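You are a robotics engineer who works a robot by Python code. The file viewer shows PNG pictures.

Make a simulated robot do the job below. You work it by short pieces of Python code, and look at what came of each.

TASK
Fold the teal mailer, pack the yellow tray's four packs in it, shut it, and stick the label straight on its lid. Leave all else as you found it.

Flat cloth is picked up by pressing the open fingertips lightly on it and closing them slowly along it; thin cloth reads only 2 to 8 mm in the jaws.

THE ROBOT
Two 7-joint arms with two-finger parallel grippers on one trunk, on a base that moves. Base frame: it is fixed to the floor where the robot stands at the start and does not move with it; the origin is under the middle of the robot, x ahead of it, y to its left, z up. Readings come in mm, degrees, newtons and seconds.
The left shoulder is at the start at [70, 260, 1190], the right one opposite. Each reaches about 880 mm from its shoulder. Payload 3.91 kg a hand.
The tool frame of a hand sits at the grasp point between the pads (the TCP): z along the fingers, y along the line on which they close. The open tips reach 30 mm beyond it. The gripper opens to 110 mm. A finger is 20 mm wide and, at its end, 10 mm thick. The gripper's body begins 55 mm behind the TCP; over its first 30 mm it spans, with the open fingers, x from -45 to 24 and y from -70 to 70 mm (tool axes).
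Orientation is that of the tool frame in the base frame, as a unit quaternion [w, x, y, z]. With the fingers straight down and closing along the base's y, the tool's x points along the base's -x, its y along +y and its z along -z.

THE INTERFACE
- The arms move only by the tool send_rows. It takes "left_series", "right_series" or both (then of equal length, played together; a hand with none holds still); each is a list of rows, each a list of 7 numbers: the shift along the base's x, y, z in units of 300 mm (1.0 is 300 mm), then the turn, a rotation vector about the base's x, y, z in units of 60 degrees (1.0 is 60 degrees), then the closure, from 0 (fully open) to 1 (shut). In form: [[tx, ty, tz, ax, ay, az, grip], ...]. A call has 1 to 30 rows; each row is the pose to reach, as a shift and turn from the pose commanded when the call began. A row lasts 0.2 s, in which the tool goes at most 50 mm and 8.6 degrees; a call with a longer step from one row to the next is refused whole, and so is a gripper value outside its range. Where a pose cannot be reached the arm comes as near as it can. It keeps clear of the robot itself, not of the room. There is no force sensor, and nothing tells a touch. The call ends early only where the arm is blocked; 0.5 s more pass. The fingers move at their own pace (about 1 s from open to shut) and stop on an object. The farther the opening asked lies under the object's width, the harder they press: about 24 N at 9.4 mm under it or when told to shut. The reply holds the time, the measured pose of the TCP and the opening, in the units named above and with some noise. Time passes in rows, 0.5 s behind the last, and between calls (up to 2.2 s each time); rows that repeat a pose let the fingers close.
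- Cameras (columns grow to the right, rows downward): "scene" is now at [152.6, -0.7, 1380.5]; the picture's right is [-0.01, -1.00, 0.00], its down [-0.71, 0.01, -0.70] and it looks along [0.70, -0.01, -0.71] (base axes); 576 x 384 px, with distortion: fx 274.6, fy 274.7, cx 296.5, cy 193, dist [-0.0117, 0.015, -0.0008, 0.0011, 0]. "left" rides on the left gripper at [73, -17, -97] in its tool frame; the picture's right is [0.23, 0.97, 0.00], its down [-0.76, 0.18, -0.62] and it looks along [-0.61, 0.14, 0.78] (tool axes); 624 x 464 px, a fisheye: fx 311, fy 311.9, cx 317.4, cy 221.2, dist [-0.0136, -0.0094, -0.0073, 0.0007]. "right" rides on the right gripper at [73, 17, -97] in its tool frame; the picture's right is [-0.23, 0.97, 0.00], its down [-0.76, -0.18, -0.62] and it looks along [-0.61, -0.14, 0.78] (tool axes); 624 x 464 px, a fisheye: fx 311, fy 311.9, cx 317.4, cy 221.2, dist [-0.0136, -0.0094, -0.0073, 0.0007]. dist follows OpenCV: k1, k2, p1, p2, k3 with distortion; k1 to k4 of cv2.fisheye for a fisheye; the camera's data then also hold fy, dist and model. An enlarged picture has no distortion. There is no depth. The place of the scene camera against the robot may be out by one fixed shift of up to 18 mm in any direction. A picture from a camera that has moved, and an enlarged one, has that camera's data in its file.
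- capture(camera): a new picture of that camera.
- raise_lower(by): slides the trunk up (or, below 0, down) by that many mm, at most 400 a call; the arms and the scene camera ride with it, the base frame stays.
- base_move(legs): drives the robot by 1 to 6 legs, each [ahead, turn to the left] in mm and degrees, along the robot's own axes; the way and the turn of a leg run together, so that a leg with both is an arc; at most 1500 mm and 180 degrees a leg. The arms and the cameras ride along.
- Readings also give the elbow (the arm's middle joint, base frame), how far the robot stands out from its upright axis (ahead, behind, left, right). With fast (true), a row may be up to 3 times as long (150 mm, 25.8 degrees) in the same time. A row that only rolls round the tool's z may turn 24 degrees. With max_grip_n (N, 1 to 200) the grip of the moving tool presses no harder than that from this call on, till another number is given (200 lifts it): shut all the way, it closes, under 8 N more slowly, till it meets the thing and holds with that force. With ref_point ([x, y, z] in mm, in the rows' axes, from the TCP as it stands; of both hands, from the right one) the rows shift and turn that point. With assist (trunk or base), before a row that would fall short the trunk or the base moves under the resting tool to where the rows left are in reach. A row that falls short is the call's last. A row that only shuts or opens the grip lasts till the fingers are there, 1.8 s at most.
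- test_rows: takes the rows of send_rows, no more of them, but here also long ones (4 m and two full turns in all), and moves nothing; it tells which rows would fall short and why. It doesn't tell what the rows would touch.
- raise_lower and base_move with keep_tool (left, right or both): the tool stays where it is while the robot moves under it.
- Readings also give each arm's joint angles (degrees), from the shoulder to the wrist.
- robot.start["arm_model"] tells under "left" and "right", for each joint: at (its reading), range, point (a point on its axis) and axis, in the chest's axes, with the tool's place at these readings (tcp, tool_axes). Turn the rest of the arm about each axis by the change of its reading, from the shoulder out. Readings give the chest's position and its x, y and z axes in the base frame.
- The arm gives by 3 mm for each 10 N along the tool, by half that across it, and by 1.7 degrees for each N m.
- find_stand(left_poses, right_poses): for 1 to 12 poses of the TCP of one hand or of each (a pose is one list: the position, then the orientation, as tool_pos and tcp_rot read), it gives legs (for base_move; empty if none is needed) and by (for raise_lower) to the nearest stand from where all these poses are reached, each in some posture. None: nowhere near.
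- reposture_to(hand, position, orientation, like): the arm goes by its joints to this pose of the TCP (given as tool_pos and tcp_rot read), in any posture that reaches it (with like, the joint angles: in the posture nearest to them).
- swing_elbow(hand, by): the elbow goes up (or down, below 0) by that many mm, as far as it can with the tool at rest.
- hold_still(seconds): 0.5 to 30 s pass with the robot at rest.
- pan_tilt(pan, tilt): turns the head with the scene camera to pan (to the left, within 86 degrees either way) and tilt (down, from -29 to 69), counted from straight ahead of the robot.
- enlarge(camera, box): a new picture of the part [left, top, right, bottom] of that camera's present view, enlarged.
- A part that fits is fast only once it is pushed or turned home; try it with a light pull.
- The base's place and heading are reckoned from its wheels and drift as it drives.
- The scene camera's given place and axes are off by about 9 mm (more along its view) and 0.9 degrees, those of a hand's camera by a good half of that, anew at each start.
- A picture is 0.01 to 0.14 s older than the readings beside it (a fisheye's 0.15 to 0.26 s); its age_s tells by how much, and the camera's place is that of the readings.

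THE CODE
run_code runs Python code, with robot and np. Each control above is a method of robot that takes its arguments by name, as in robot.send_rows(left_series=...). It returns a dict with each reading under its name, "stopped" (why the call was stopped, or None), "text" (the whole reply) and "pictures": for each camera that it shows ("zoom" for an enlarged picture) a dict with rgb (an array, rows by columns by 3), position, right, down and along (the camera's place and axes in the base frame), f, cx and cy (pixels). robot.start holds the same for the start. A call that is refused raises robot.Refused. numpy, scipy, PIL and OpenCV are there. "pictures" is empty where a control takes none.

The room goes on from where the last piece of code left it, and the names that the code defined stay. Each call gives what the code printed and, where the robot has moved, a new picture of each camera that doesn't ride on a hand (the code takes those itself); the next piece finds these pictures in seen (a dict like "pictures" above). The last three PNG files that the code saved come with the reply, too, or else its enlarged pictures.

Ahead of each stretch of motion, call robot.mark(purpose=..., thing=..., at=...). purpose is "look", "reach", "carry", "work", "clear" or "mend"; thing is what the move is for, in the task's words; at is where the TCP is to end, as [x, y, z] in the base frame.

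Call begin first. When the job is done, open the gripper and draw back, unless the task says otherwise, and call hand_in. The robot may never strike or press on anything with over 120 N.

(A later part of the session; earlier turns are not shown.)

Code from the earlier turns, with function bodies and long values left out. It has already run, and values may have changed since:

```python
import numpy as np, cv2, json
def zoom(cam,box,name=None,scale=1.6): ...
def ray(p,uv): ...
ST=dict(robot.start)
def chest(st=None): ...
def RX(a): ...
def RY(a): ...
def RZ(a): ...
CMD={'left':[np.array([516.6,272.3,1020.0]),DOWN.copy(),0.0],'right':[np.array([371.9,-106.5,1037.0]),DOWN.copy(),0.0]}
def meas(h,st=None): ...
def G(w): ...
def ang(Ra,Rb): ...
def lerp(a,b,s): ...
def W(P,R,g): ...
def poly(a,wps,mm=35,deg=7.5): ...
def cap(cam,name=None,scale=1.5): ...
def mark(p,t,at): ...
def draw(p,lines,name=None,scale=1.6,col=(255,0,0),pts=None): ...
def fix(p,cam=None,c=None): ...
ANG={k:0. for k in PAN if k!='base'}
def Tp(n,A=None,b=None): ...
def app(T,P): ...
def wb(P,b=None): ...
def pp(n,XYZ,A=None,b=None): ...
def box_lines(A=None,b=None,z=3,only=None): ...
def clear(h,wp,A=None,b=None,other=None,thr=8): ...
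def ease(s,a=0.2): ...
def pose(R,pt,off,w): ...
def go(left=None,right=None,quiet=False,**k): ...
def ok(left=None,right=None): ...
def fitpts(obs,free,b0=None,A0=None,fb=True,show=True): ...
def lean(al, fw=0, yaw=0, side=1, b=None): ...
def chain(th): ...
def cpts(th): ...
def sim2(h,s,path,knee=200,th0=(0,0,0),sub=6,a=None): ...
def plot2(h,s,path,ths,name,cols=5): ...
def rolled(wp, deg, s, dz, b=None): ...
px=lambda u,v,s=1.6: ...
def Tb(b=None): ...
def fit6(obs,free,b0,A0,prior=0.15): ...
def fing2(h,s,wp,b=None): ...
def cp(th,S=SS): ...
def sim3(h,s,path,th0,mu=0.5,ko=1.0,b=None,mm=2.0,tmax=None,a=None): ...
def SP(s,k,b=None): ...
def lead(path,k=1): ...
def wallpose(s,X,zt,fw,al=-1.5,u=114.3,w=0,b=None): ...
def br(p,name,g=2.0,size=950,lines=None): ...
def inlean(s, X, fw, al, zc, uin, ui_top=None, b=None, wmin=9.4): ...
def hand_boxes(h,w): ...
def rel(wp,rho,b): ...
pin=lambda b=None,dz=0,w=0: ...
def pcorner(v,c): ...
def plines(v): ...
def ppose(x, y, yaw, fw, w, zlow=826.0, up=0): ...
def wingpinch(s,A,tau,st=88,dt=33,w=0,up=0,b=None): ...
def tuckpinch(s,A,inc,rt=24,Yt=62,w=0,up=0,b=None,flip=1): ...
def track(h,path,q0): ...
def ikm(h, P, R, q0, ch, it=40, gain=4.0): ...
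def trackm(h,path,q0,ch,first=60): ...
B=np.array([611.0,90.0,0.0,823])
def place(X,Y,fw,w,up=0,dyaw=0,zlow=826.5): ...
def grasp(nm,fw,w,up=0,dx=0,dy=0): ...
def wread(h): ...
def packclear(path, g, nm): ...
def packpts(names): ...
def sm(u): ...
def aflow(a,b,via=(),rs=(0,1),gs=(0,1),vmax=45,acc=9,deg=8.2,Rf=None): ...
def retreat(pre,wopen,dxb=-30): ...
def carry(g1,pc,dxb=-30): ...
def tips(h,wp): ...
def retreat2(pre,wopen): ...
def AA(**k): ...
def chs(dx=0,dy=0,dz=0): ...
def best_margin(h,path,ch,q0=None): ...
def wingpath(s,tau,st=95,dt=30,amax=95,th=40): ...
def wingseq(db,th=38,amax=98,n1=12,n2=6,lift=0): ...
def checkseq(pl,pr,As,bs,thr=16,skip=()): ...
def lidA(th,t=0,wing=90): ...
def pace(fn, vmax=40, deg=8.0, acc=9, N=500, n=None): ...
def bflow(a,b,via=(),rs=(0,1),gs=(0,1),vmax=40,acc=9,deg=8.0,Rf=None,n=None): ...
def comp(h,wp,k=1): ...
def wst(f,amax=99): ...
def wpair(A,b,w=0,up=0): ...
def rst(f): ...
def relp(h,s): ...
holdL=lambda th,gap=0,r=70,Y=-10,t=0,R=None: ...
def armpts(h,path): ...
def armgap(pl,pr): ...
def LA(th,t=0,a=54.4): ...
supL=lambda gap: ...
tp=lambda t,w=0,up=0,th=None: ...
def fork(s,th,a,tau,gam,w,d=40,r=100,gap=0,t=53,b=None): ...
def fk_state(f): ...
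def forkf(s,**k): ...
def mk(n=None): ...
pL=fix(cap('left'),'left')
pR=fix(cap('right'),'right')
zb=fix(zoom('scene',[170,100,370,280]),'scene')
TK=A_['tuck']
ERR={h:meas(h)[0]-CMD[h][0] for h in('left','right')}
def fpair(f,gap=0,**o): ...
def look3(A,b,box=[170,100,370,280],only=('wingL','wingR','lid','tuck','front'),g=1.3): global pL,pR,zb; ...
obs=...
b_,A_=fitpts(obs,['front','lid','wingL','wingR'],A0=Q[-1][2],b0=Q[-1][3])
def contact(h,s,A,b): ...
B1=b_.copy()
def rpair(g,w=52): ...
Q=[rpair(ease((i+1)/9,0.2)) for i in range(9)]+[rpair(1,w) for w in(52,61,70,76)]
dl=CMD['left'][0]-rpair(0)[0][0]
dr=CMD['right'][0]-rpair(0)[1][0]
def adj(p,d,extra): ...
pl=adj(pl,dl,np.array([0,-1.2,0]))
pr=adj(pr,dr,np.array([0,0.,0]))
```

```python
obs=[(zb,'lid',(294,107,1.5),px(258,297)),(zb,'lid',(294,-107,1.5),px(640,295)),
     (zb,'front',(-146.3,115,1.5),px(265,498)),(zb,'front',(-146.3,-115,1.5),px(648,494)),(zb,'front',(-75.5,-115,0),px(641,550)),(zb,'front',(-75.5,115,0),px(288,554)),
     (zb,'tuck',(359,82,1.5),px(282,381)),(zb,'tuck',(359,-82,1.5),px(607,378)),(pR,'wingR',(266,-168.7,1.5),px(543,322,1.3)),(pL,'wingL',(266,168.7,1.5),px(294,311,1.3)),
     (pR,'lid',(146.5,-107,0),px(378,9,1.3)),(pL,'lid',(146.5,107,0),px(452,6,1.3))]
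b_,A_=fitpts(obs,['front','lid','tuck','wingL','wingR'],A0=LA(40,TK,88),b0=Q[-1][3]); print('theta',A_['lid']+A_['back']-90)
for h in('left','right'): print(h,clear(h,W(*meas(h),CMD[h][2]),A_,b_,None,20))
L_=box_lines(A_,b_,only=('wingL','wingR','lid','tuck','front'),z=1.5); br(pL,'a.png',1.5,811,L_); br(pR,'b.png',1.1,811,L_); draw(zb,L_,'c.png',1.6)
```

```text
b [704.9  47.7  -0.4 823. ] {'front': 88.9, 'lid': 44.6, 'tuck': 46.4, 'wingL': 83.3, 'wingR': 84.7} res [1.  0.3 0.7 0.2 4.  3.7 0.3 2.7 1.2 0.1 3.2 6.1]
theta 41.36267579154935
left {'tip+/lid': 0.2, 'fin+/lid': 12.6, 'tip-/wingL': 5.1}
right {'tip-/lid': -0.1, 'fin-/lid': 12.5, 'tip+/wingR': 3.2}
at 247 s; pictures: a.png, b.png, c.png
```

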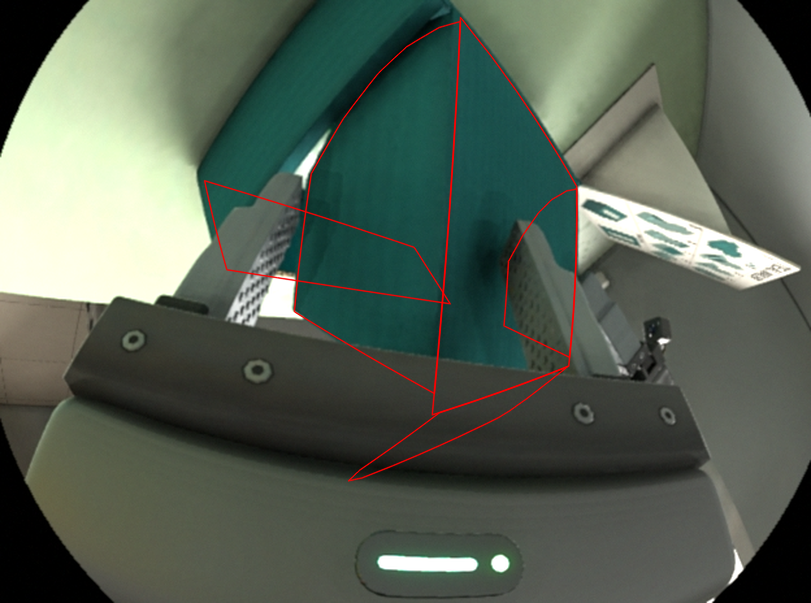

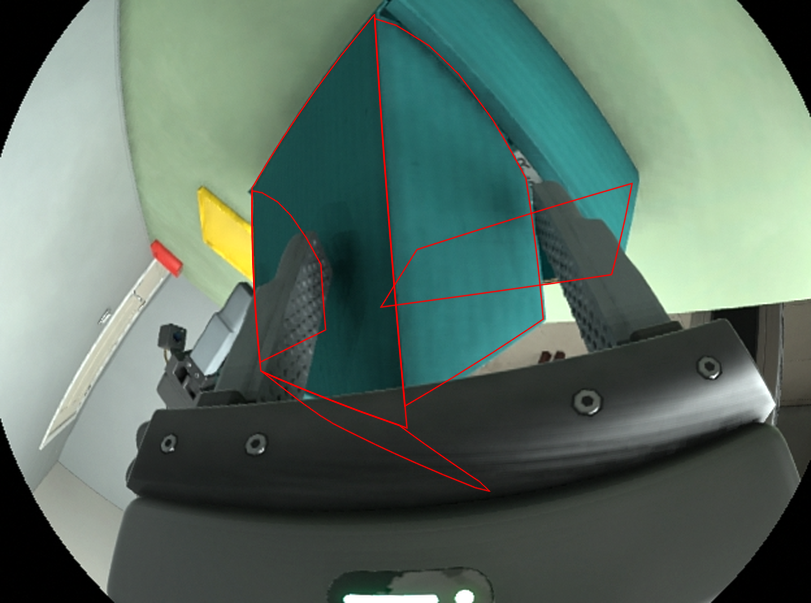

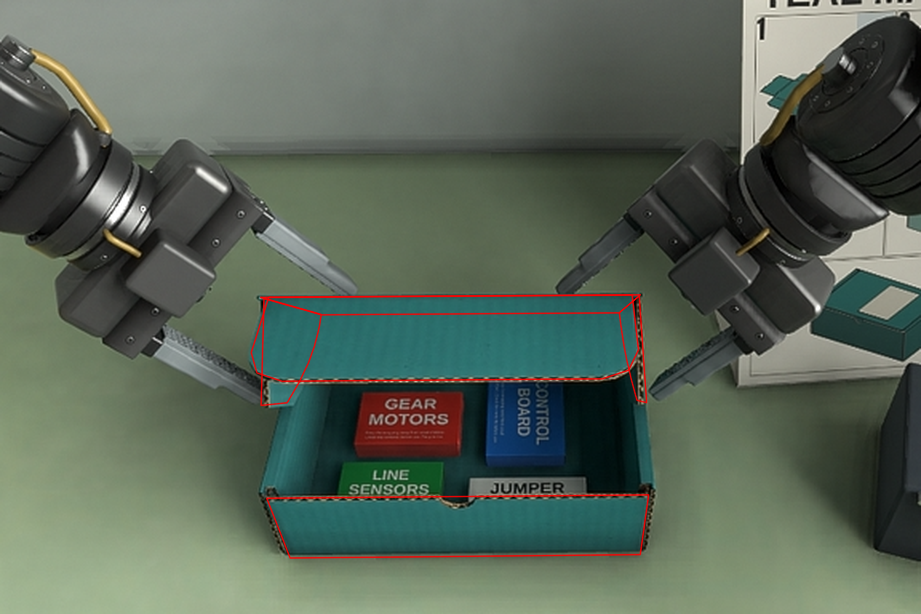

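```python
B[:]=b_; ANG.update(A_); ANG.update(wingL=88,wingR=88); TK=46.3; TH1=41.4
def RT_(fw,al): # closing along the box's depth, camera on the right
    z=RZ(B[2])@RY(-fw)@RX(al)@np.array([0,0,-1.]); y=RZ(B[2])@RY(-fw)@np.array([1.,0,0]); x=np.cross(y,z)
    if x[1]>0: x,y=-x,-y
    return np.c_[x,y,z]
def tuckpush(th,t,fw,w=66,rt=40,Y=-5,al=14,gap=0,b=None):
    A=LA(th,t,88); R=RT_(fw,al); T=Tp('tuck',A,b); c=app(T,(294+rt,Y,0)); nw=-T[:3,2]; sy=-np.sign(R[0,1])
    ref=np.array([0,sy*w/2,30]); cs=np.array([[x,sy*y,30] for x in(-10,10) for y in(w/2,w/2+10)]); dep=((cs-ref)@R.T@nw).min()
    return pose(R,c+nw*(gap-dep),ref,w)
KS=[(41.4,46.3,8),(43,54,9),(45,63,11),(47,74,13),(49,86,15),(52,98,17),(56,106,19),(62,106,23),(68,106,26)]
pr=[tuckpush(*k) for k in KS]; As=[LA(k[0],k[1],88) for k in KS]
RSt=lean(24,2)
def stopL(gap=0,up=0,b=None,A=None):
    A=ANG if A is None else A; c=pp('back',(146.5,12,0),A,b); return pose(RSt,c+RZ(B[2])@np.array([gap,0,-22+up]),(-10,0,30),0)
sL=stopL(0.5)
for wp,A in zip(pr,As): print(wp[0].round(),clear('right',wp,A,None,sL,14))
print(sL[0].round(),clear('left',sL,As[0],None,pr[0],25))
for h,p in(('left',[sL]),('right',pr)):
    m,qs=best_margin(h,p,chest()); print(m.round(),qs[0].round(),qs[-1].round())
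print(pr[0][1].round(2)); print(armgap([sL]*9,pr))
z1=fix(zoom('scene',[205,195,235,240]),'scene'); br(z1,'a.png',1.7,700)
z2=fix(zoom('scene',[305,195,335,240]),'scene'); br(z2,'b.png',2.0,700)
```

```text
[ 676.   36. 1044.] {'tip+/tuck': 0.8}
[ 671.   36. 1034.] {'tip+/tuck': 0.8}
[ 668.   36. 1023.] {'tip+/tuck': 1.0}
[ 666.   36. 1011.] {'tip+/tuck': 1.1}
[ 666.   36. 1000.] {'tip-/lid': 12.6, 'tip+/tuck': 1.0}
[668.  36. 988.] {'tip-/lid': 11.2, 'tip+/tuck': 0.8}
[669.  36. 976.] {'tip-/lid': 10.6, 'tip+/tuck': 0.6}
[662.  36. 963.] {'tip-/lid': 9.3, 'tip+/tuck': 0.6}
[657.  36. 949.] {'tip+/front': 9.0, 'tip-/lid': 7.1, 'tip+/tuck': 0.5}
[796.  71. 898.] {'tip+/back': -0.3, 'fin+/back': 4.0, 'tip-/back': -0.3, 'fin-/back': -0.3, 'tip+/lid': -0.3, 'fin+/lid': 3.9, 'tip-/lid': -0.3, 'fin-/lid': -0.3, 'car-/lid': 24.0, 'body/lid': 8.1, 'side/lid': 6.2, 'house/lid': 23.6, 'body/wingL': 8.1, 'house/wingL': 23.6}
[31.] [  93.   12. -109.   63.  -53.   23.  -32.] [  93.   12. -109.   63.  -53.   23.  -32.]
[26. 26. 26. 26. 25. 25. 25. 24. 23.] [ 118.    3. -111.   94.  -54.   18.   96.] [ 109.   -0. -115.  109.  -54.  -18.  104.]
[[ 0.  -1.   0.1]
 [-1.   0.   0.2]
 [-0.2 -0.1 -1. ]]
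[186, 189, 193, 196, 195, 194, 192, 199, 203]
at 247 s; pictures: a.png, b.png
```

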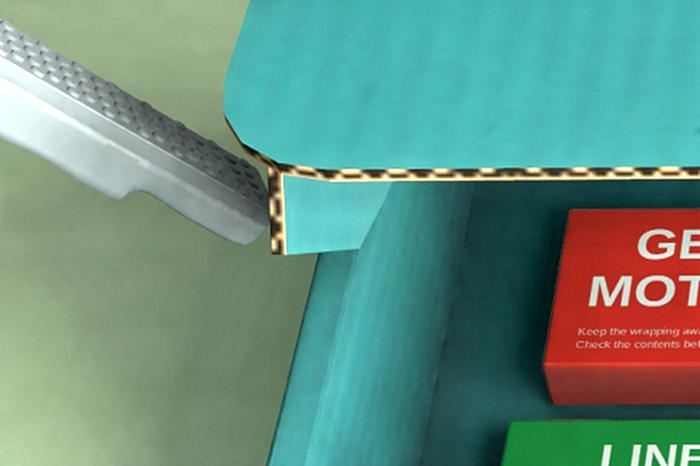

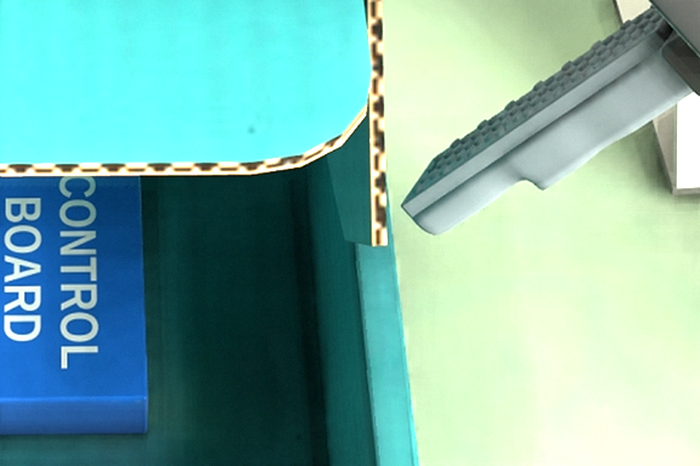

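```python
ERR['left']=np.array([3.0,1.2,1.0]); ERR['right']=np.array([0.3,1.5,0.])
WT=59; RSt=lean(21,-2)
cr=CMD['right']; cl=CMD['left']
gR=comp('right',tuckpush(43.5,56,9,WT)); aR=comp('right',tuckpush(41.4,46.3,8,WT,gap=14))
r1=bflow(cr,gR,via=[cr[0]+[0,-25,35],cr[0]+[-10,-10,110],aR[0]+[0,-25,45],aR[0]+[0,0,25],aR[0]],rs=(0.1,0.8),gs=(0.3,0.7),vmax=30,acc=8)
sL=comp('left',stopL(1.0))
l1=bflow(cl,sL,via=[cl[0]+[12,14,25],cl[0]+[70,0,55],sL[0]+[25,20,80],sL[0]+[10,0,20]],rs=(0.15,0.8),gs=(0.15,0.6),vmax=30,acc=9)
pr=r1+[r1[-1]]*len(l1); pl=[cl]*len(r1)+l1; print(len(r1),len(l1))
Ah=LA(41.4,46.3,88)
checkseq([cl]*len(r1),r1,Ah,B,14)
checkseq(poly(cl,l1,8,2),[gR],LA(43.5,56,88),B,14)
print([round(min(clear('right',wp,Ah,None,None,40).values(),default=40)) for wp in r1],[round(min(clear('left',wp,LA(43.5,56,88),None,None,40).values(),default=40)) for wp in l1])
print(armgap(pl[::2],pr[::2])); print(ok(pl,pr))
```

```text
13 10
left {'tip+/lid': (-1.5, 0), 'tip-/wingL': (7.4, 0), 'fin+/lid': (9.2, 0)}
right {'tip+/tuck': (-4.7, 12), 'tip-/lid': (3.5, 0), 'tip+/wingR': (10.5, 3), 'tip+/lid': (11.0, 4), 'tip-/tuck': (12.7, 12), 'fin+/tuck': (13.9, 12)}
left {'tip+/lid': (-1.2, 33), 'tip-/lid': (-1.2, 33), 'tip-/back': (-1.2, 33), 'tip+/back': (-1.2, 33), 'fin-/back': (-1.2, 33), 'fin-/lid': (-0.9, 33), 'tip-/wingL': (-0.4, 9), 'fin+/back': (3.5, 33), 'fin+/lid': (3.5, 33), 'body/lid': (13.3, 33), 'side/lid': (13.7, 33)}
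right {'tip+/tuck': (1.1, 0)}
[4, 13, 15, 10, 1, 3, 13, 23, 30, 28, 10, -4, -5] [7, 12, 3, 12, 24, 26, 17, 5, 2, -1]
[339, 343, 328, 307, 277, 233, 223, 224, 214, 207, 196, 186]
every row is in reach
True
at 247 s; pictures: scene
```

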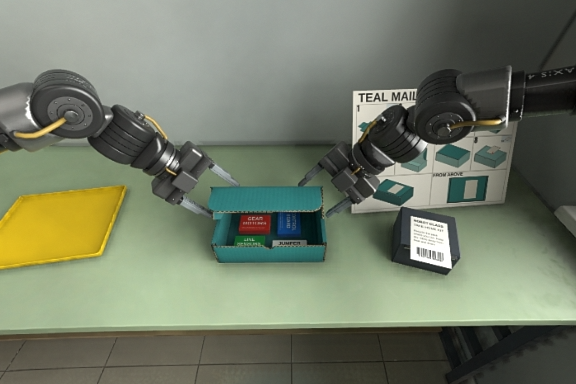

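```python
def prof(h,a,path,A,b=None,thr=40):
    o=[]
    for p,q in zip([a]+path[:-1],path):
        v=[(d,k) for f in(0.5,1) for k,d in clear(h,W(lerp(p,q,f)[0]+ERR[h],*lerp(p,q,f)[1:]),A,b,None,thr).items()]
        o.append('%d:%s'%(round(min(v)[0]),min(v)[1]) if v else '-')
    print(h,o)
r1=bflow(cr,gR,via=[cr[0]+[0,-30,35],cr[0]+[-5,-45,120],aR[0]+[0,-45,55],aR[0]+[0,0,35],aR[0]],rs=(0.15,0.85),gs=(0.35,0.75),vmax=30,acc=8)
l1=bflow(cl,sL,via=[cl[0]+[10,25,30],cl[0]+[65,25,65],sL[0]+[30,25,85],sL[0]+[12,0,20]],rs=(0.3,0.85),gs=(0.3,0.7),vmax=30,acc=9)
prof('right',cr,r1,Ah); prof('left',cl,l1,LA(43.5,56,88))
```

```text
right ['3:tip-/lid', '9:tip-/lid', '20:tip-/lid', '22:tip+/wingR', '14:tip+/tuck', '14:tip+/tuck', '21:tip+/tuck', '30:tip+/tuck', '36:tip+/tuck', '30:tip+/tuck', '11:tip+/tuck', '-4:tip+/tuck', '-6:tip+/tuck']
left ['6:tip+/lid', '16:tip+/lid', '19:tip-/wingL', '11:tip-/wingL', '13:tip-/lid', '25:tip-/lid', '28:tip-/lid', '19:tip-/lid', '9:tip-/back', '5:tip+/back', '2:tip+/back']
at 247 s; pictures: none, as the robot has not moved
```

```python
pr=r1+[r1[-1]]*len(l1); pl=[cl]*len(r1)+l1
assert ok(pl,pr) and len(pl)<=30
mark('reach',"teal mailer's tuck flap",gR[0])
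go(pl,pr)
look3(LA(43.5,56,88),B,only=('wingL','wingR','lid','tuck','front','back'))
```

```text
every row is in reach
left P [800.4  70.5 900. ] err [5.4 1.9 3.1] rot err [ 0.2  0.8 -0.5] w 0.0 q [92, 6, -107, 49, -64, 29, -41]
right P [ 666.9   35.5 1032. ] err [-0.   1.3  2. ] rot err [-0.2  0.2 -0.2] w 59.4 q [117, 3, -111, 97, -54, 14, 98]
chest [144.4, 2.6, 1187.1] t 252.1
at 252 s; pictures: scene, a.png, b.png, c.png
```

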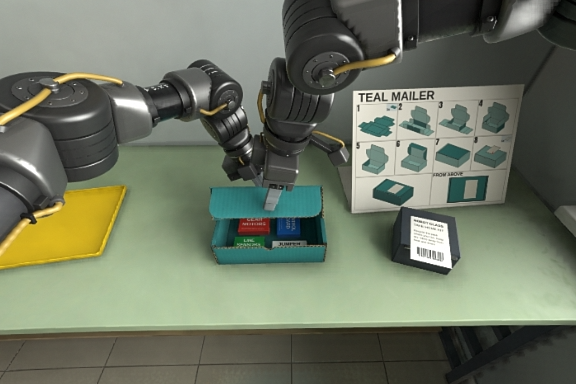

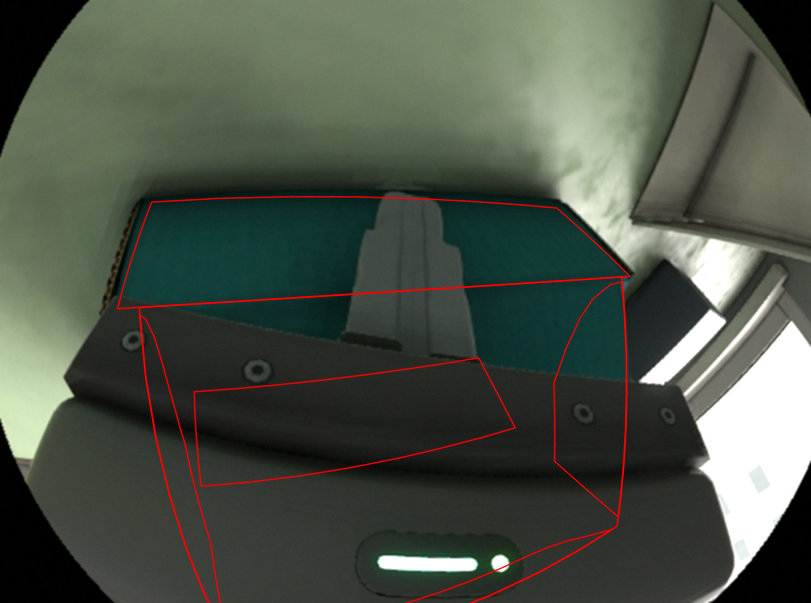

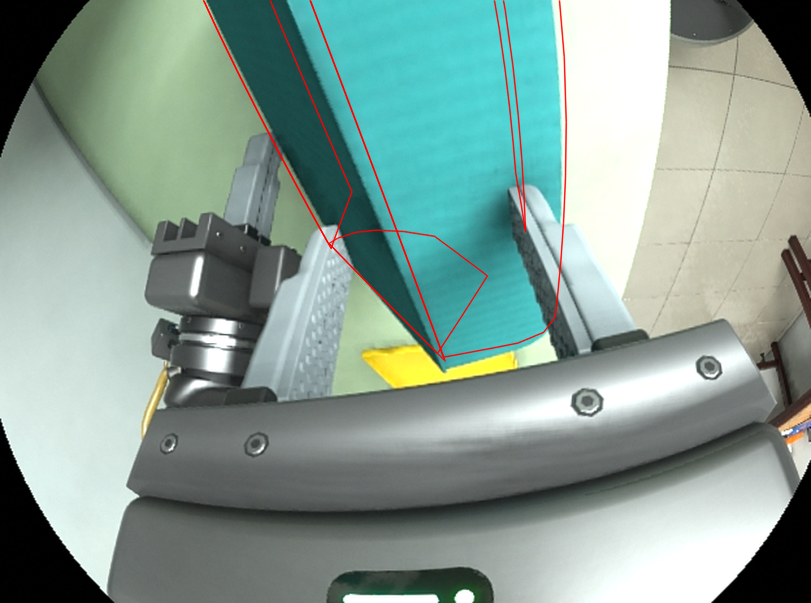

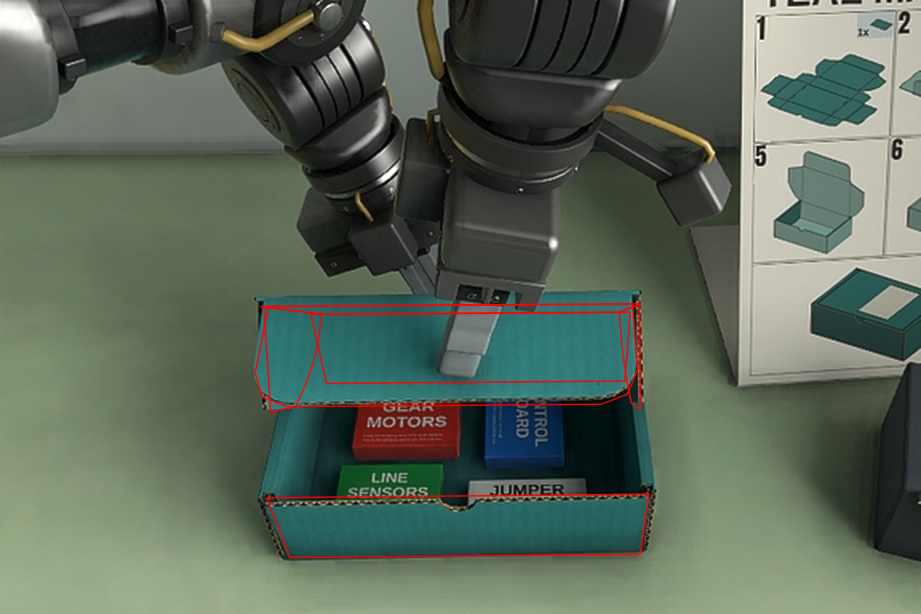

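```python
obs=[(zb,'lid',(294,107,1.5),px(256,298)),(zb,'lid',(294,-107,1.5),px(639,291)),
     (zb,'front',(-146.3,115,1.5),px(264,501)),(zb,'front',(-146.3,-115,1.5),px(648,493)),(zb,'front',(-75.5,-115,0),px(641,549)),(zb,'front',(-75.5,115,0),px(288,557)),
     (zb,'tuck',(359,82,1.5),px(287,403)),(zb,'tuck',(359,-82,1.5),px(603,398)),(pR,'lid',(294,107,0),px(442,370,1.3))]
b_,A_=fitpts(obs,['front','lid','tuck'],A0=LA(42,56,88)); th_=A_['lid']+A_['back']-90; print(th_)
B[:]=b_
P,R=meas('right'); sy=-np.sign(R[0,1]); q=app(np.linalg.inv(Tp('tuck',A_)),np.array([[x,sy*y,30] for x in(-10,10) for y in(29.7,39.7)])@R.T+P); print(np.round(q-[294,0,0],1))
print(clear('left',W(*meas('left'),1),A_,None,None,10))
```

```text
b [706.7  49.3   0.6 823. ] {'front': 86.6, 'lid': 45.2, 'tuck': 62.5} res [1.  1.1 0.7 0.4 1.5 1.8 1.  2.  2.9]
41.95585785688846
[[ 44.5   4.   -8.8]
 [ 54.4   4.2  -9.8]
 [ 45.3 -15.4  -4.2]
 [ 55.3 -15.2  -5.2]]
{'tip+/back': 2.2, 'fin+/back': 7.8, 'tip-/back': 2.5, 'fin-/back': 4.2, 'tip+/lid': 2.3, 'fin+/lid': 7.8, 'tip-/lid': 2.5, 'fin-/lid': 4.1}
at 252 s; pictures: none, as the robot has not moved
```

```python
ERR['right']=np.array([0.,1.3,1.5]); ERR['left']=np.array([5.4,1.9,3.1])
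kt=np.array([0,0.15,0.32,0.5,0.68,0.85,1]); kth=[42.5,44,46,48.5,51.5,54.5,57]; ktt=[58,66,76,87,97,103,106]; kfw=[9,11,13,15,17,19,20]
def kk(f): return [float(np.interp(f,kt,v)) for v in(kth,ktt,kfw)]
def tpR(th,t,fw,w=63,gap=-1,rt=44): return comp('right',tuckpush(th,t,fw,w,rt=rt,Y=-6,gap=gap))
print(tpR(*kk(0),gap=0)[0]-CMD['right'][0])
fs=[ease((i+1)/9,0.2) for i in range(9)]
pr=[tpR(*kk(f)) for f in fs]; cl=CMD['left']; sL=W(cl[0]+[-2.5,0,0],cl[1],1); pl=[sL]*9
checkseq(pl,pr,[LA(kk(f)[0],kk(f)[1],88) for f in fs],B,12)
assert ok(pl,pr)
mark('work',"teal mailer's tuck flap",pr[-1][0])
go(pl,pr)
look3(LA(57,106,88),B,only=('wingR','lid','tuck','front','back'))
```

```text
[ 2.3  0.1 -0.9]
left {'tip+/back': (-5.3, 0), 'tip+/lid': (-5.2, 0), 'tip-/lid': (-5.1, 0), 'tip-/back': (-5.0, 0), 'fin-/back': (-1.7, 0), 'fin-/lid': (-1.1, 0), 'fin+/lid': (-0.1, 0), 'fin+/back': (3.4, 0), 'side/lid': (10.7, 0), 'body/lid': (10.8, 0)}
right {'tip+/tuck': (-0.8, 0), 'tip-/lid': (3.5, 7)}
every row is in reach
left P [797.1  68.3 899.8] err [ 4.6 -0.3  2.9] rot err [ 0.1  0.7 -0.3] w 0.0 q [92, 6, -106, 51, -64, 28, -40]
right P [664.   35.8 969.7] err [-3.5  1.5  1.9] rot err [-0.   0.5  0.2] w 64.3 q [112, 1, -115, 104, -51, -6, 100]
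chest [144.2, 2.6, 1187.1] t 254.3
at 254 s; pictures: scene, a.png, b.png, c.png
```

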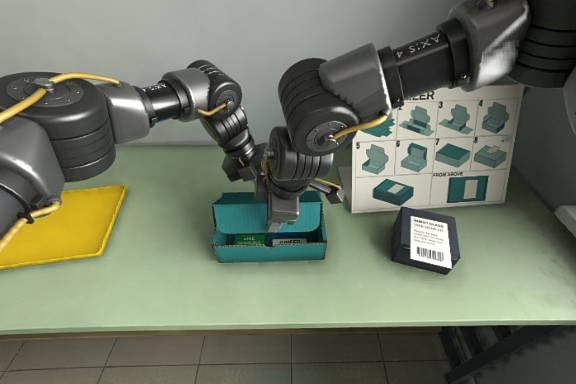

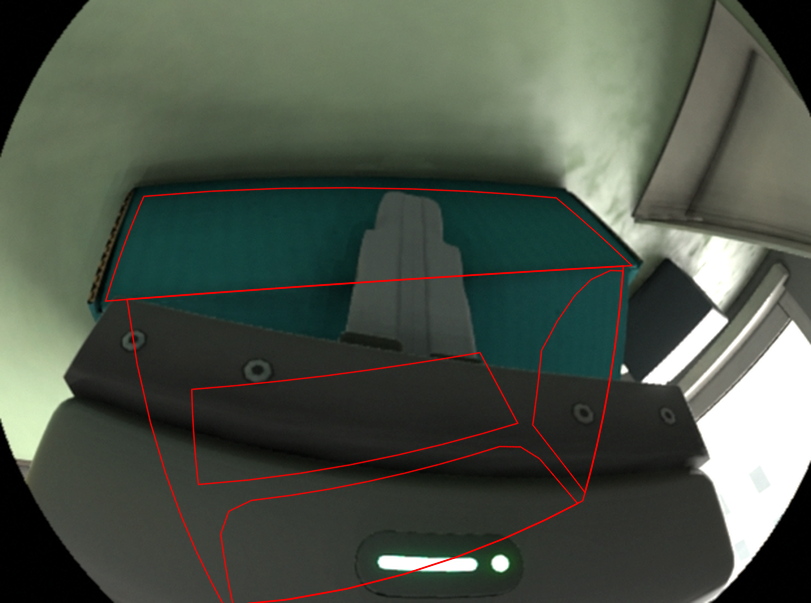

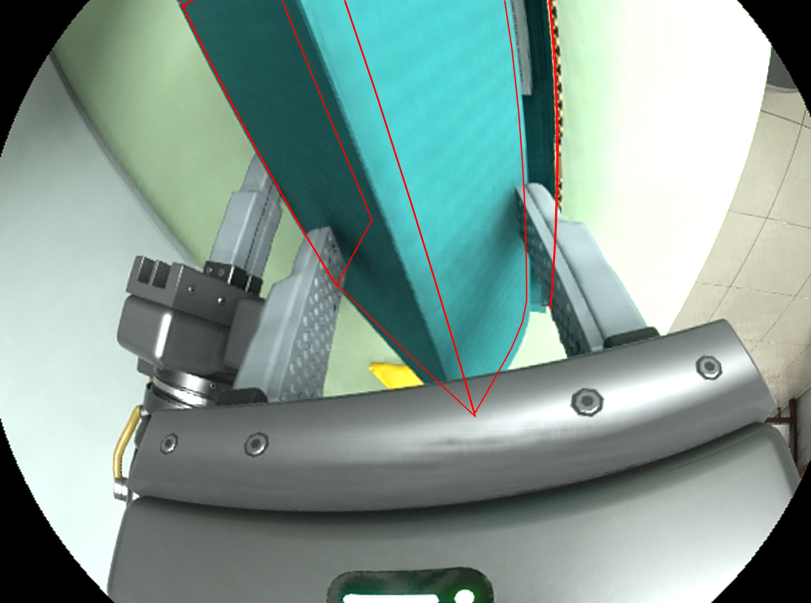

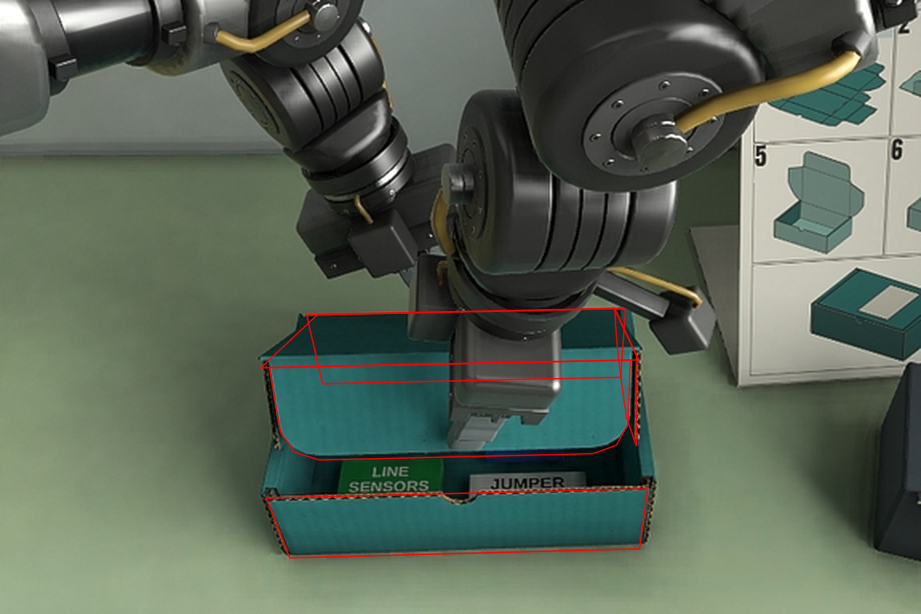

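```python
z3=fix(zoom('scene',[220,180,320,260]),'scene'); br(z3,'a.png',1.5,1000)
z4=fix(zoom('right',[330,0,500,280]),'right'); br(z4,'b.png',1.0,800)
print(z3['rgb'].shape,z4['rgb'].shape)
```

```text
(384, 576, 3) (624, 624, 3)
at 254 s; pictures: a.png, b.png
```

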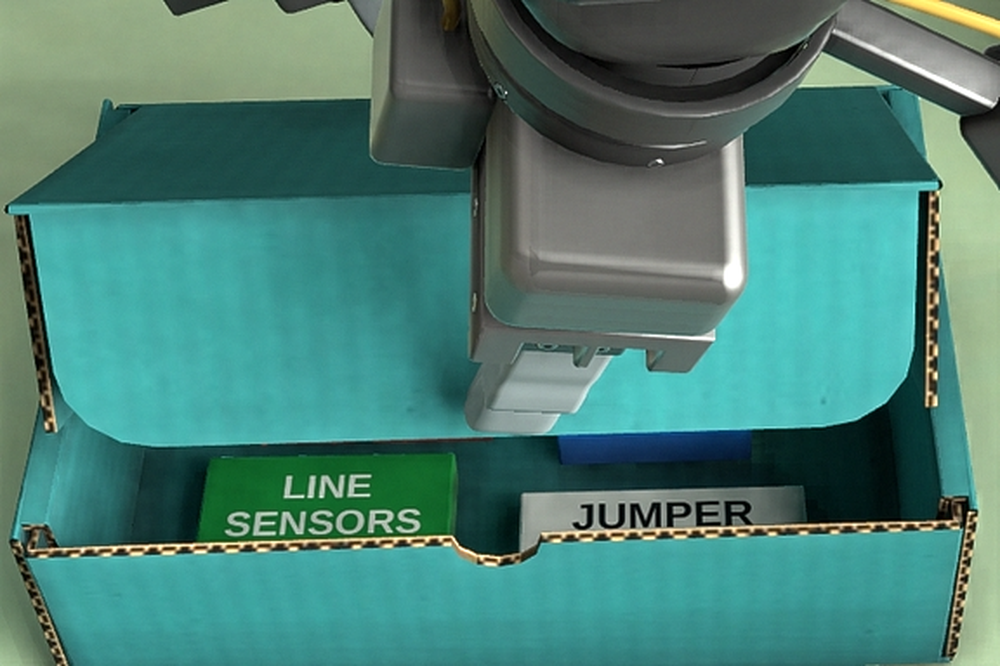

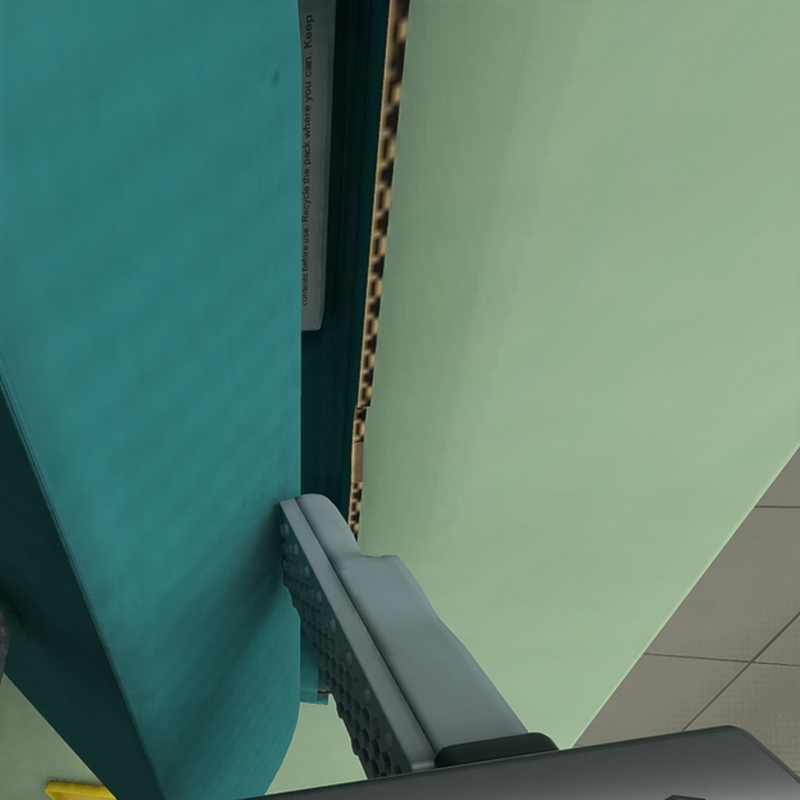

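```python
s3=1000/576; s4=800/624
def tri2(*obs):
    # edge along the box's Y: its (X,Z) from rays in two cameras
    A=np.zeros((2,2)); b=np.zeros(2)
    for p,uv in obs:
        o=wb(p['position']); d=(wb(p['position']+ray(p,uv)[0])-o)[[0,2]]; d/=np.linalg.norm(d); M=np.eye(2)-np.outer(d,d); A+=M; b+=M@o[[0,2]]
    return np.linalg.solve(A,b)
tip=tri2((z3,px(165,446,s3)),(z3,px(822,427,s3)),(z4,px(299,100,s4)),(z4,px(300,400,s4)))
wall=tri2((z3,px(120,546,s3)),(z3,px(850,525,s3)),(z4,px(381,100,s4)),(z4,px(360,350,s4)))
cre=tri2((z3,px(100,205,s3)),(z3,px(850,186,s3)),(z4,px(15,400,s4)),(z4,px(120,690,s4)))
print('tip',tip.round(1),'wall in-top',wall.round(1),'crease',cre.round(1))
obs=[(z3,'lid',(294,107,0),px(7,208,s3)),(z3,'lid',(294,-107,0),px(941,183,s3)),(z3,'lid',(146.5,107,0),px(138,107,s3)),(z3,'lid',(146.5,-107,0),px(875,89,s3)),
     (z3,'front',(-146.3,115,1.5),px(30,553,s3)),(z3,'front',(-146.3,-115,1.5),px(960,525,s3)),(zb,'front',(-75.5,-115,0),px(641,547)),(zb,'front',(-75.5,115,0),px(288,553)),
     (z3,'tuck',(359,82,0),px(165,446,s3)),(z3,'tuck',(359,-82,0),px(822,427,s3)),(z3,'wingL',(266,168.7,1.5),px(50,431,s3)),(z3,'wingR',(266,-168.7,1.5),px(931,406,s3))]
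b_,A_=fitpts(obs,['front','back','lid','tuck','wingL','wingR'],A0=LA(55,100,88)); print('theta',A_['lid']+A_['back']-90)
for n,X in(('tuck',(359,0,0)),('front',(-146.3,0,3)),('lid',(294,0,0)),('lid',(146.5,0,1.5))): print(n,wb(pp(n,X,A_,b_)).round(1))
H=wb(pp('lid',(146.5,0,1.5),A_,b_))[[0,2]]; print('R tip',np.linalg.norm(tip-H),'R wall',np.linalg.norm(wall-H))
P,R=meas('right'); sy=-np.sign(R[0,1]); print(wb(np.array([[x,s*y,30] for s in(sy,-sy) for x in(-10,10) for y in(32,42)])@R.T+P).round(1))
```

```text
tip [-65.5  98.2] wall in-top [-75.8  71.7] crease [-36.4 152.9]
b [709.7  48.6   1.  823. ] {'front': 86.3, 'back': 92.2, 'lid': 52.0, 'tuck': 108.6, 'wingL': 88.6, 'wingR': 88.5} res [0.4 0.8 2.2 0.4 0.9 0.2 1.1 3.2 3.3 1.2 1.2 1.2]
theta 54.10236847969793
tuck [-64.4  -1.2  97.3]
front [-75.6  -1.3  72.2]
lid [-42.8  -1.1 160.2]
lid [75.8 -0.3 72.4]
R tip 143.61330525769344 R wall 151.62987332767509
[[-64.1   3.8 113.8]
 [-73.5   3.8 110.5]
 [-62.4 -15.6 109.3]
 [-71.9 -15.6 105.9]
 [ -3.8   4.  135.2]
 [  5.6   4.  138.6]
 [ -2.1 -15.4 130.7]
 [  7.3 -15.4 134. ]]
at 254 s; pictures: none, as the robot has not moved
```

```python
B[:]=b_; ANG.update(A_)
def cornerR(th,t=None,rt=None,fw=None,w=None,al=14,r=96.5,Y=-15.5):
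    A=LA(th,t or 90,88); c=pp('lid',(146.5+r,Y,0),A)
    if t is not None:
        f=pp('tuck',(294+rt,Y,0),A); d=wb(c)-wb(f); fw=np.degrees(np.arctan2(d[2],d[0])); w=np.hypot(d[0],d[2])
    R=RT_(fw,al); sy=np.sign(R[0,1])
    return pose(R,c,(10,sy*w/2,30),w),fw,w
c0_=cornerR(54.1,108.6,52); d=CMD['right'][0]-c0_[0][0]; dw=110*(1-CMD['right'][2])-c0_[2]; print(c0_[1:],d.round(1),dw)
KS=[(55,108.6,51.3),(57.5,108.5,49),(60.5,108,46),(63.5,107.5,43),(66,106.5,40.5),(68,105.5,39),(69,105,38)]
pr=[]
for k in KS:
    wp,fw,w=cornerR(*k); pr.append(W(wp[0]+d,wp[1],G(w+dw))); print(k,round(fw,1),round(w,1),wp[0].round(1))
checkseq(None,pr,[LA(k[0],k[1],88) for k in KS],B,14)
assert ok(None,pr)
mark('work',"teal mailer's lid",pr[-1][0])
go(None,pr)
z3=fix(zoom('scene',[220,185,320,265]),'scene'); br(z3,'a.png',1.5,1000)
z4=fix(zoom('right',[300,0,500,280]),'right'); br(z4,'b.png',1.0,700)
```

```text
(np.float64(19.14393353821064), np.float64(62.54626750708502)) [ 1.9 -0.4 -1.9] 0.4537324929149804
(55, 108.6, 51.3) 19.5 62.1 [664.7  34.7 968.4]
(57.5, 108.5, 49) 20.2 60.9 [662.7  34.7 964.6]
(60.5, 108, 46) 20.6 59.6 [660.5  34.7 960.3]
(63.5, 107.5, 43) 20.9 58.4 [658.5  34.6 955.9]
(66, 106.5, 40.5) 20.9 57.8 [657.   34.6 952.2]
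(68, 105.5, 39) 21.2 57.7 [655.5  34.6 948.9]
(69, 105, 38) 21.2 57.5 [655.   34.6 947.5]
right {'tip+/tuck': (-1.2, 1), 'tip-/lid': (0.8, 6), 'tip+/front': (8.6, 6), 'fin+/tuck': (11.5, 6)}
every row is in reach
left P [796.9  68.6 899.6] err [4.4 0.  2.7] rot err [ 0.1  0.8 -0.3] w 0.0 q [92, 6, -106, 51, -64, 28, -40]
right P [656.3  36.2 947.9] err [-0.6  2.1  2.4] rot err [ 0.1 -0.1 -0.3] w 59.9 q [110, 0, -117, 107, -50, -12, 101]
chest [144.3, 3.0, 1187.6] t 256.0
at 256 s; pictures: scene, a.png, b.png
```

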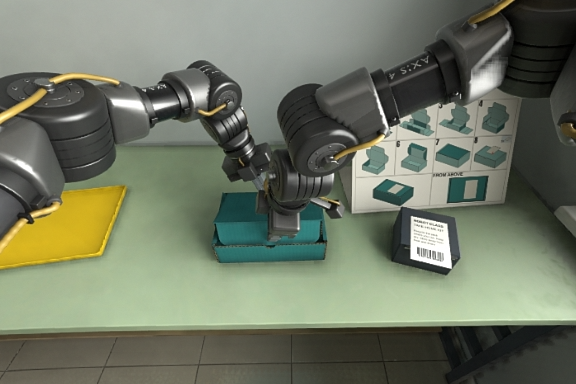

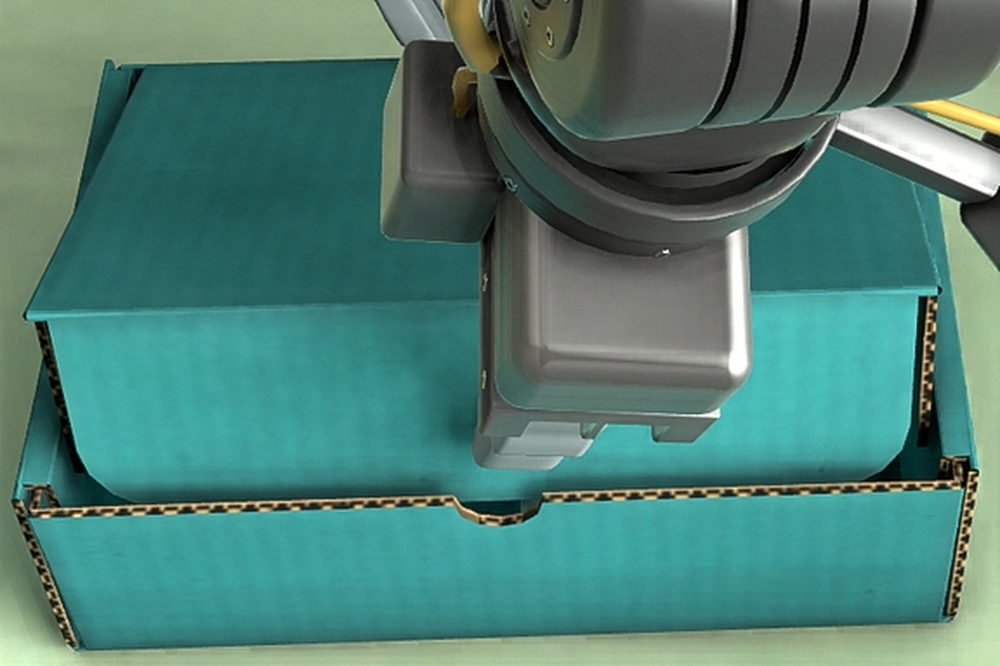

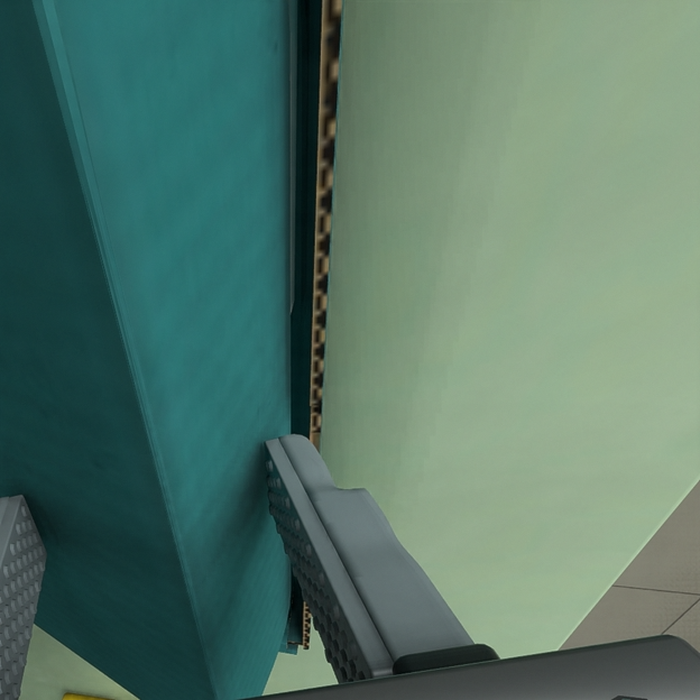

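```python
s4=700/624
tip=tri2((z3,px(500,499,s3)),(z4,px(290,350,s4))); wall=tri2((z3,px(120,505,s3)),(z3,px(850,485,s3)),(z4,px(318,100,s4)),(z4,px(311,350,s4))); print(tip.round(1),wall.round(1))
obs=[(z3,'lid',(294,107,0),px(25,316,s3)),(z3,'lid',(294,-107,0),px(940,287,s3)),(z3,'lid',(146.5,107,0),px(141,68,s3)),
     (z3,'front',(-146.3,115,1.5),px(30,512,s3)),(z3,'front',(-146.3,-115,1.5),px(962,484,s3)),(z3,'front',(-75.5,-115,0),px(946,620,s3)),(z3,'front',(-75.5,115,0),px(82,648,s3)),
     (z3,'tuck',(359,0,0),px(495,499,s3))]
b_,A_=fitpts(obs,['front','back','lid','tuck'],A0=LA(68,106,88)); th_=A_['lid']+A_['back']-90; print('theta',th_)
P,R=meas('right'); sy=-np.sign(R[0,1]); w=ST['right_width']; print(wb(np.array([[10,s*y,30] for s in(sy,-sy) for y in(w/2,w/2+10)])@R.T+P,b_).round(1))
print(app(np.linalg.inv(Tp('lid',A_,b_)),np.array([10,-sy*w/2,30])@R.T+P)-[146.5,0,0])
```

```text
[-76.5  66.7] [-82.4  77.2]
b [711.   49.    1.3 823. ] {'front': 85.3, 'back': 93.7, 'lid': 64.2, 'tuck': 104.6} res [0.4 0.6 1.1 0.5 0.6 2.1 1.3 1.3]
theta 67.94151569449329
[[-71.5 -13.8  87.6]
 [-80.8 -13.7  84. ]
 [-15.7 -14.3 109.4]
 [ -6.4 -14.4 113. ]]
[ 94.1 -14.3  -0.3]
at 256 s; pictures: none, as the robot has not moved
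```

```python
B[:]=b_; ANG.update(A_); ANG['wingL']=ANG['wingR']=88
KS=[(69.5,18,59,14),(72,13,62,13),(75.5,8,67,11),(80,4,73,9),(84.5,1,77,7),(88,0,78,5),(90.5,0,78,4),(92,0,78,4),(92.5,0,78,4),(92.5,0,78,4),(92.5,0,78,4)]
c0_=cornerR(67.9,fw=21.2,w=59.9,r=94.1,Y=-14.3)[0]; d=CMD['right'][0]-c0_[0]; print(d.round(1))
pr=[]
for th,fw,w,al in KS:
    wp=cornerR(th,fw=fw,w=w,al=al,r=94.1,Y=-14.3)[0]; pr.append(W(wp[0]+d,wp[1],wp[2]))
checkseq(None,pr,[LA(k[0],97 if k[0]<80 else 90,88) for k in KS],B,14)
cl=CMD['left']; Lst=W([760,215,1010],lean(25,5),1)
l1=bflow(cl,Lst,via=[cl[0]+[10,10,35],cl[0]+[10,60,110]],rs=(0.3,1),vmax=32,n=8); pl=[cl]*3+l1
prof('left',cl,l1,LA(80,95,88)); print(armgap(pl,pr))
assert ok(pl,pr)
mark('work',"teal mailer's lid",pr[-1][0])
go(pl,pr)
z3=fix(zoom('scene',[210,190,330,275]),'scene'); br(z3,'a.png',1.5,1000)
pR=fix(cap('right'),'right'); br(pR,'b.png',1.0,800); pL=fix(cap('left'),'left'); br(pL,'c.png',1.3,800)
```

```text
[ 0.7 -1.7 -2.2]
right {'tip+/tuck': (-3.5, 0), 'tip-/lid': (-2.0, 7), 'tip+/front': (9.7, 0), 'fin+/tuck': (9.9, 0), 'tip+/lid': (13.8, 1), 'fin+/lid': (13.9, 1)}
left ['4:tip+/back', '8:tip+/back', '21:tip-/lid', '-', '-', '-', '-', '-']
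[193, 187, 180, 176, 175, 183, 194, 210, 227, 240, 247]
every row is in reach
left P [ 764.1  217.  1013. ] err [4.1 2.  3. ] rot err [ 0.5  1.  -0.3] w 0.0 q [101, 35, -97, 81, -69, 22, -39]
right P [648.8  41.4 920.9] err [-0.9  2.   2.7] rot err [-0.2 -0.4 -0.2] w 77.3 q [107, -7, -118, 87, -57, 17, 94]
chest [144.1, 1.9, 1188.5] t 259.3
at 259 s; pictures: scene, a.png, b.png, c.png
```

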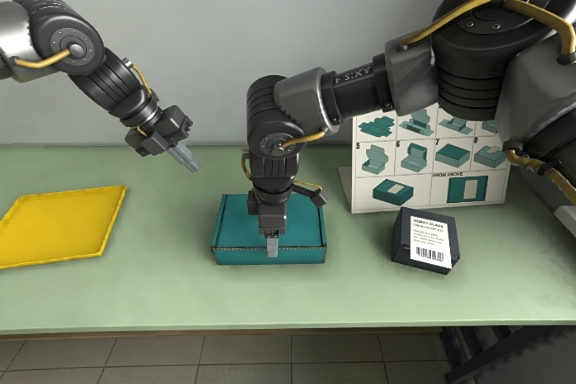

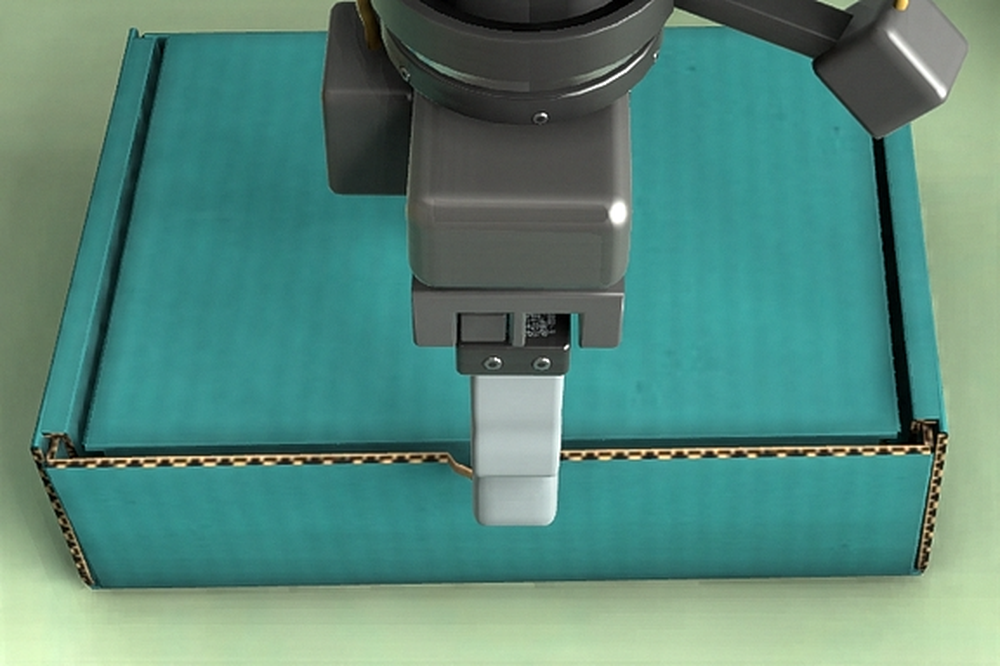

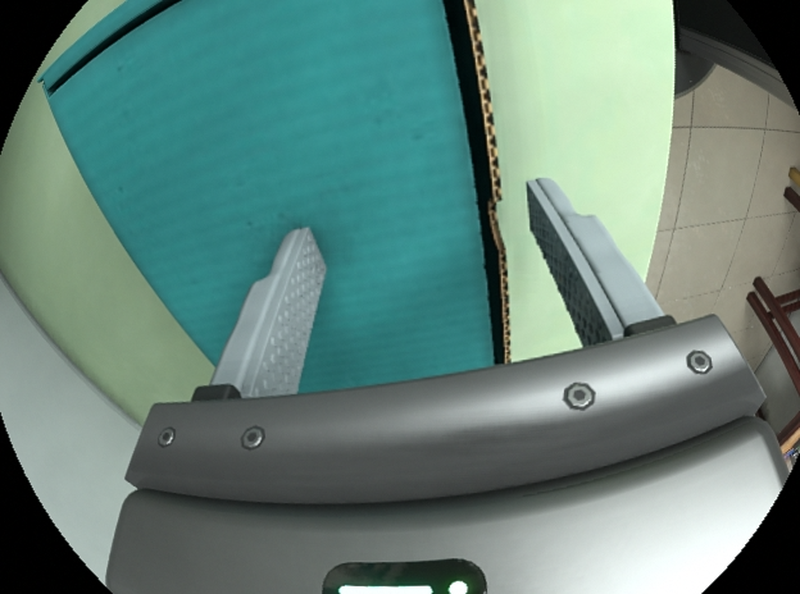

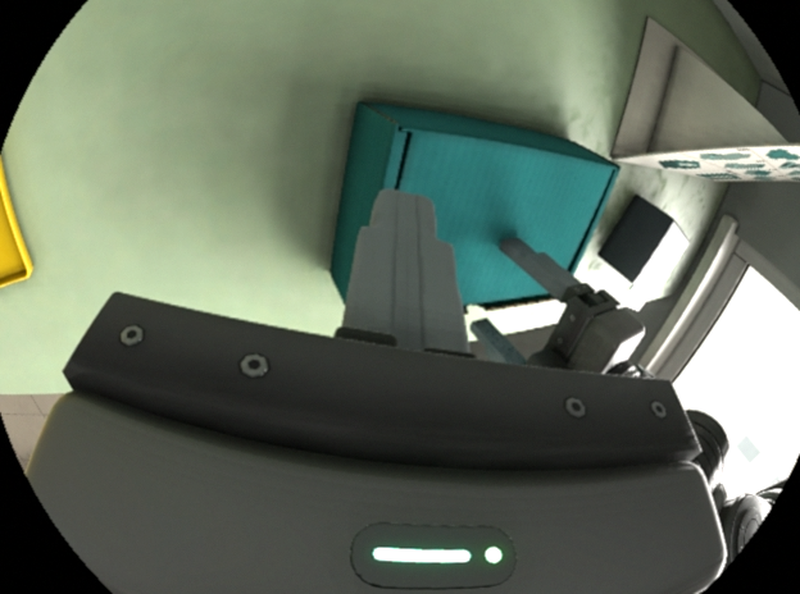

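```python
s5=800/624
obs=[(z3,'lid',(294,107,0),px(86,442,s3)),(z3,'lid',(294,-107,0),px(899,431,s3)),(z3,'lid',(146.5,107,0),px(168,36,s3)),
     (z3,'front',(-146.3,115,1.5),px(48,464,s3)),(z3,'front',(-146.3,-115,1.5),px(930,452,s3)),(z3,'front',(-75.5,-115,0),px(915,573,s3)),(z3,'front',(-75.5,115,0),px(97,586,s3)),
     (pR,'lid',(146.5,-107,0),px(51,97,s5))]
b_,A_=fitpts(obs,['front','back','lid'],A0=LA(91,90,88)); print('theta',A_['lid']+A_['back']-90)
B[:]=b_
cre=tri2((z3,px(200,441,s3)),(z3,px(800,432,s3)),(pR,px(468,150,s5)),(pR,px(488,280,s5))); wall=tri2((z3,px(200,461,s3)),(z3,px(800,453,s3)),(pR,px(492,130,s5)),(pR,px(506,320,s5))); print(cre.round(1),wall.round(1))
for n,X in(('front',(-146.3,0,1.5)),('lid',(294,0,0)),('lid',(146.5,0,0))): print(n,wb(pp(n,X,A_,b_)).round(1))
P,R=meas('right'); sy=-np.sign(R[0,1]); w=ST['right_width']; print(wb(np.array([[10,-sy*y,30] for y in(w/2,w/2+10)])@R.T+P,b_).round(1))
zl=fix(zoom('left',[250,70,500,260]),'left'); br(zl,'a.png',1.5,950,box_lines(A_,b_,z=0,only=['lid']))
```

```text
b [703.8  48.5   0.1 823. ] {'front': 84.0, 'back': 92.6, 'lid': 88.9} res [0.5 0.3 0.7 0.4 0.5 1.2 1.9 0.4]
theta 91.44795899900924
[-75.7  71. ] [-83.2  72.7]
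front [-82.8   0.   71.9]
lid [-75.2   0.   70.2]
lid [72.3  0.  73.9]
[[-16.  -14.4  70.6]
 [ -6.  -14.2  70.7]]
at 259 s; pictures: a.png
```

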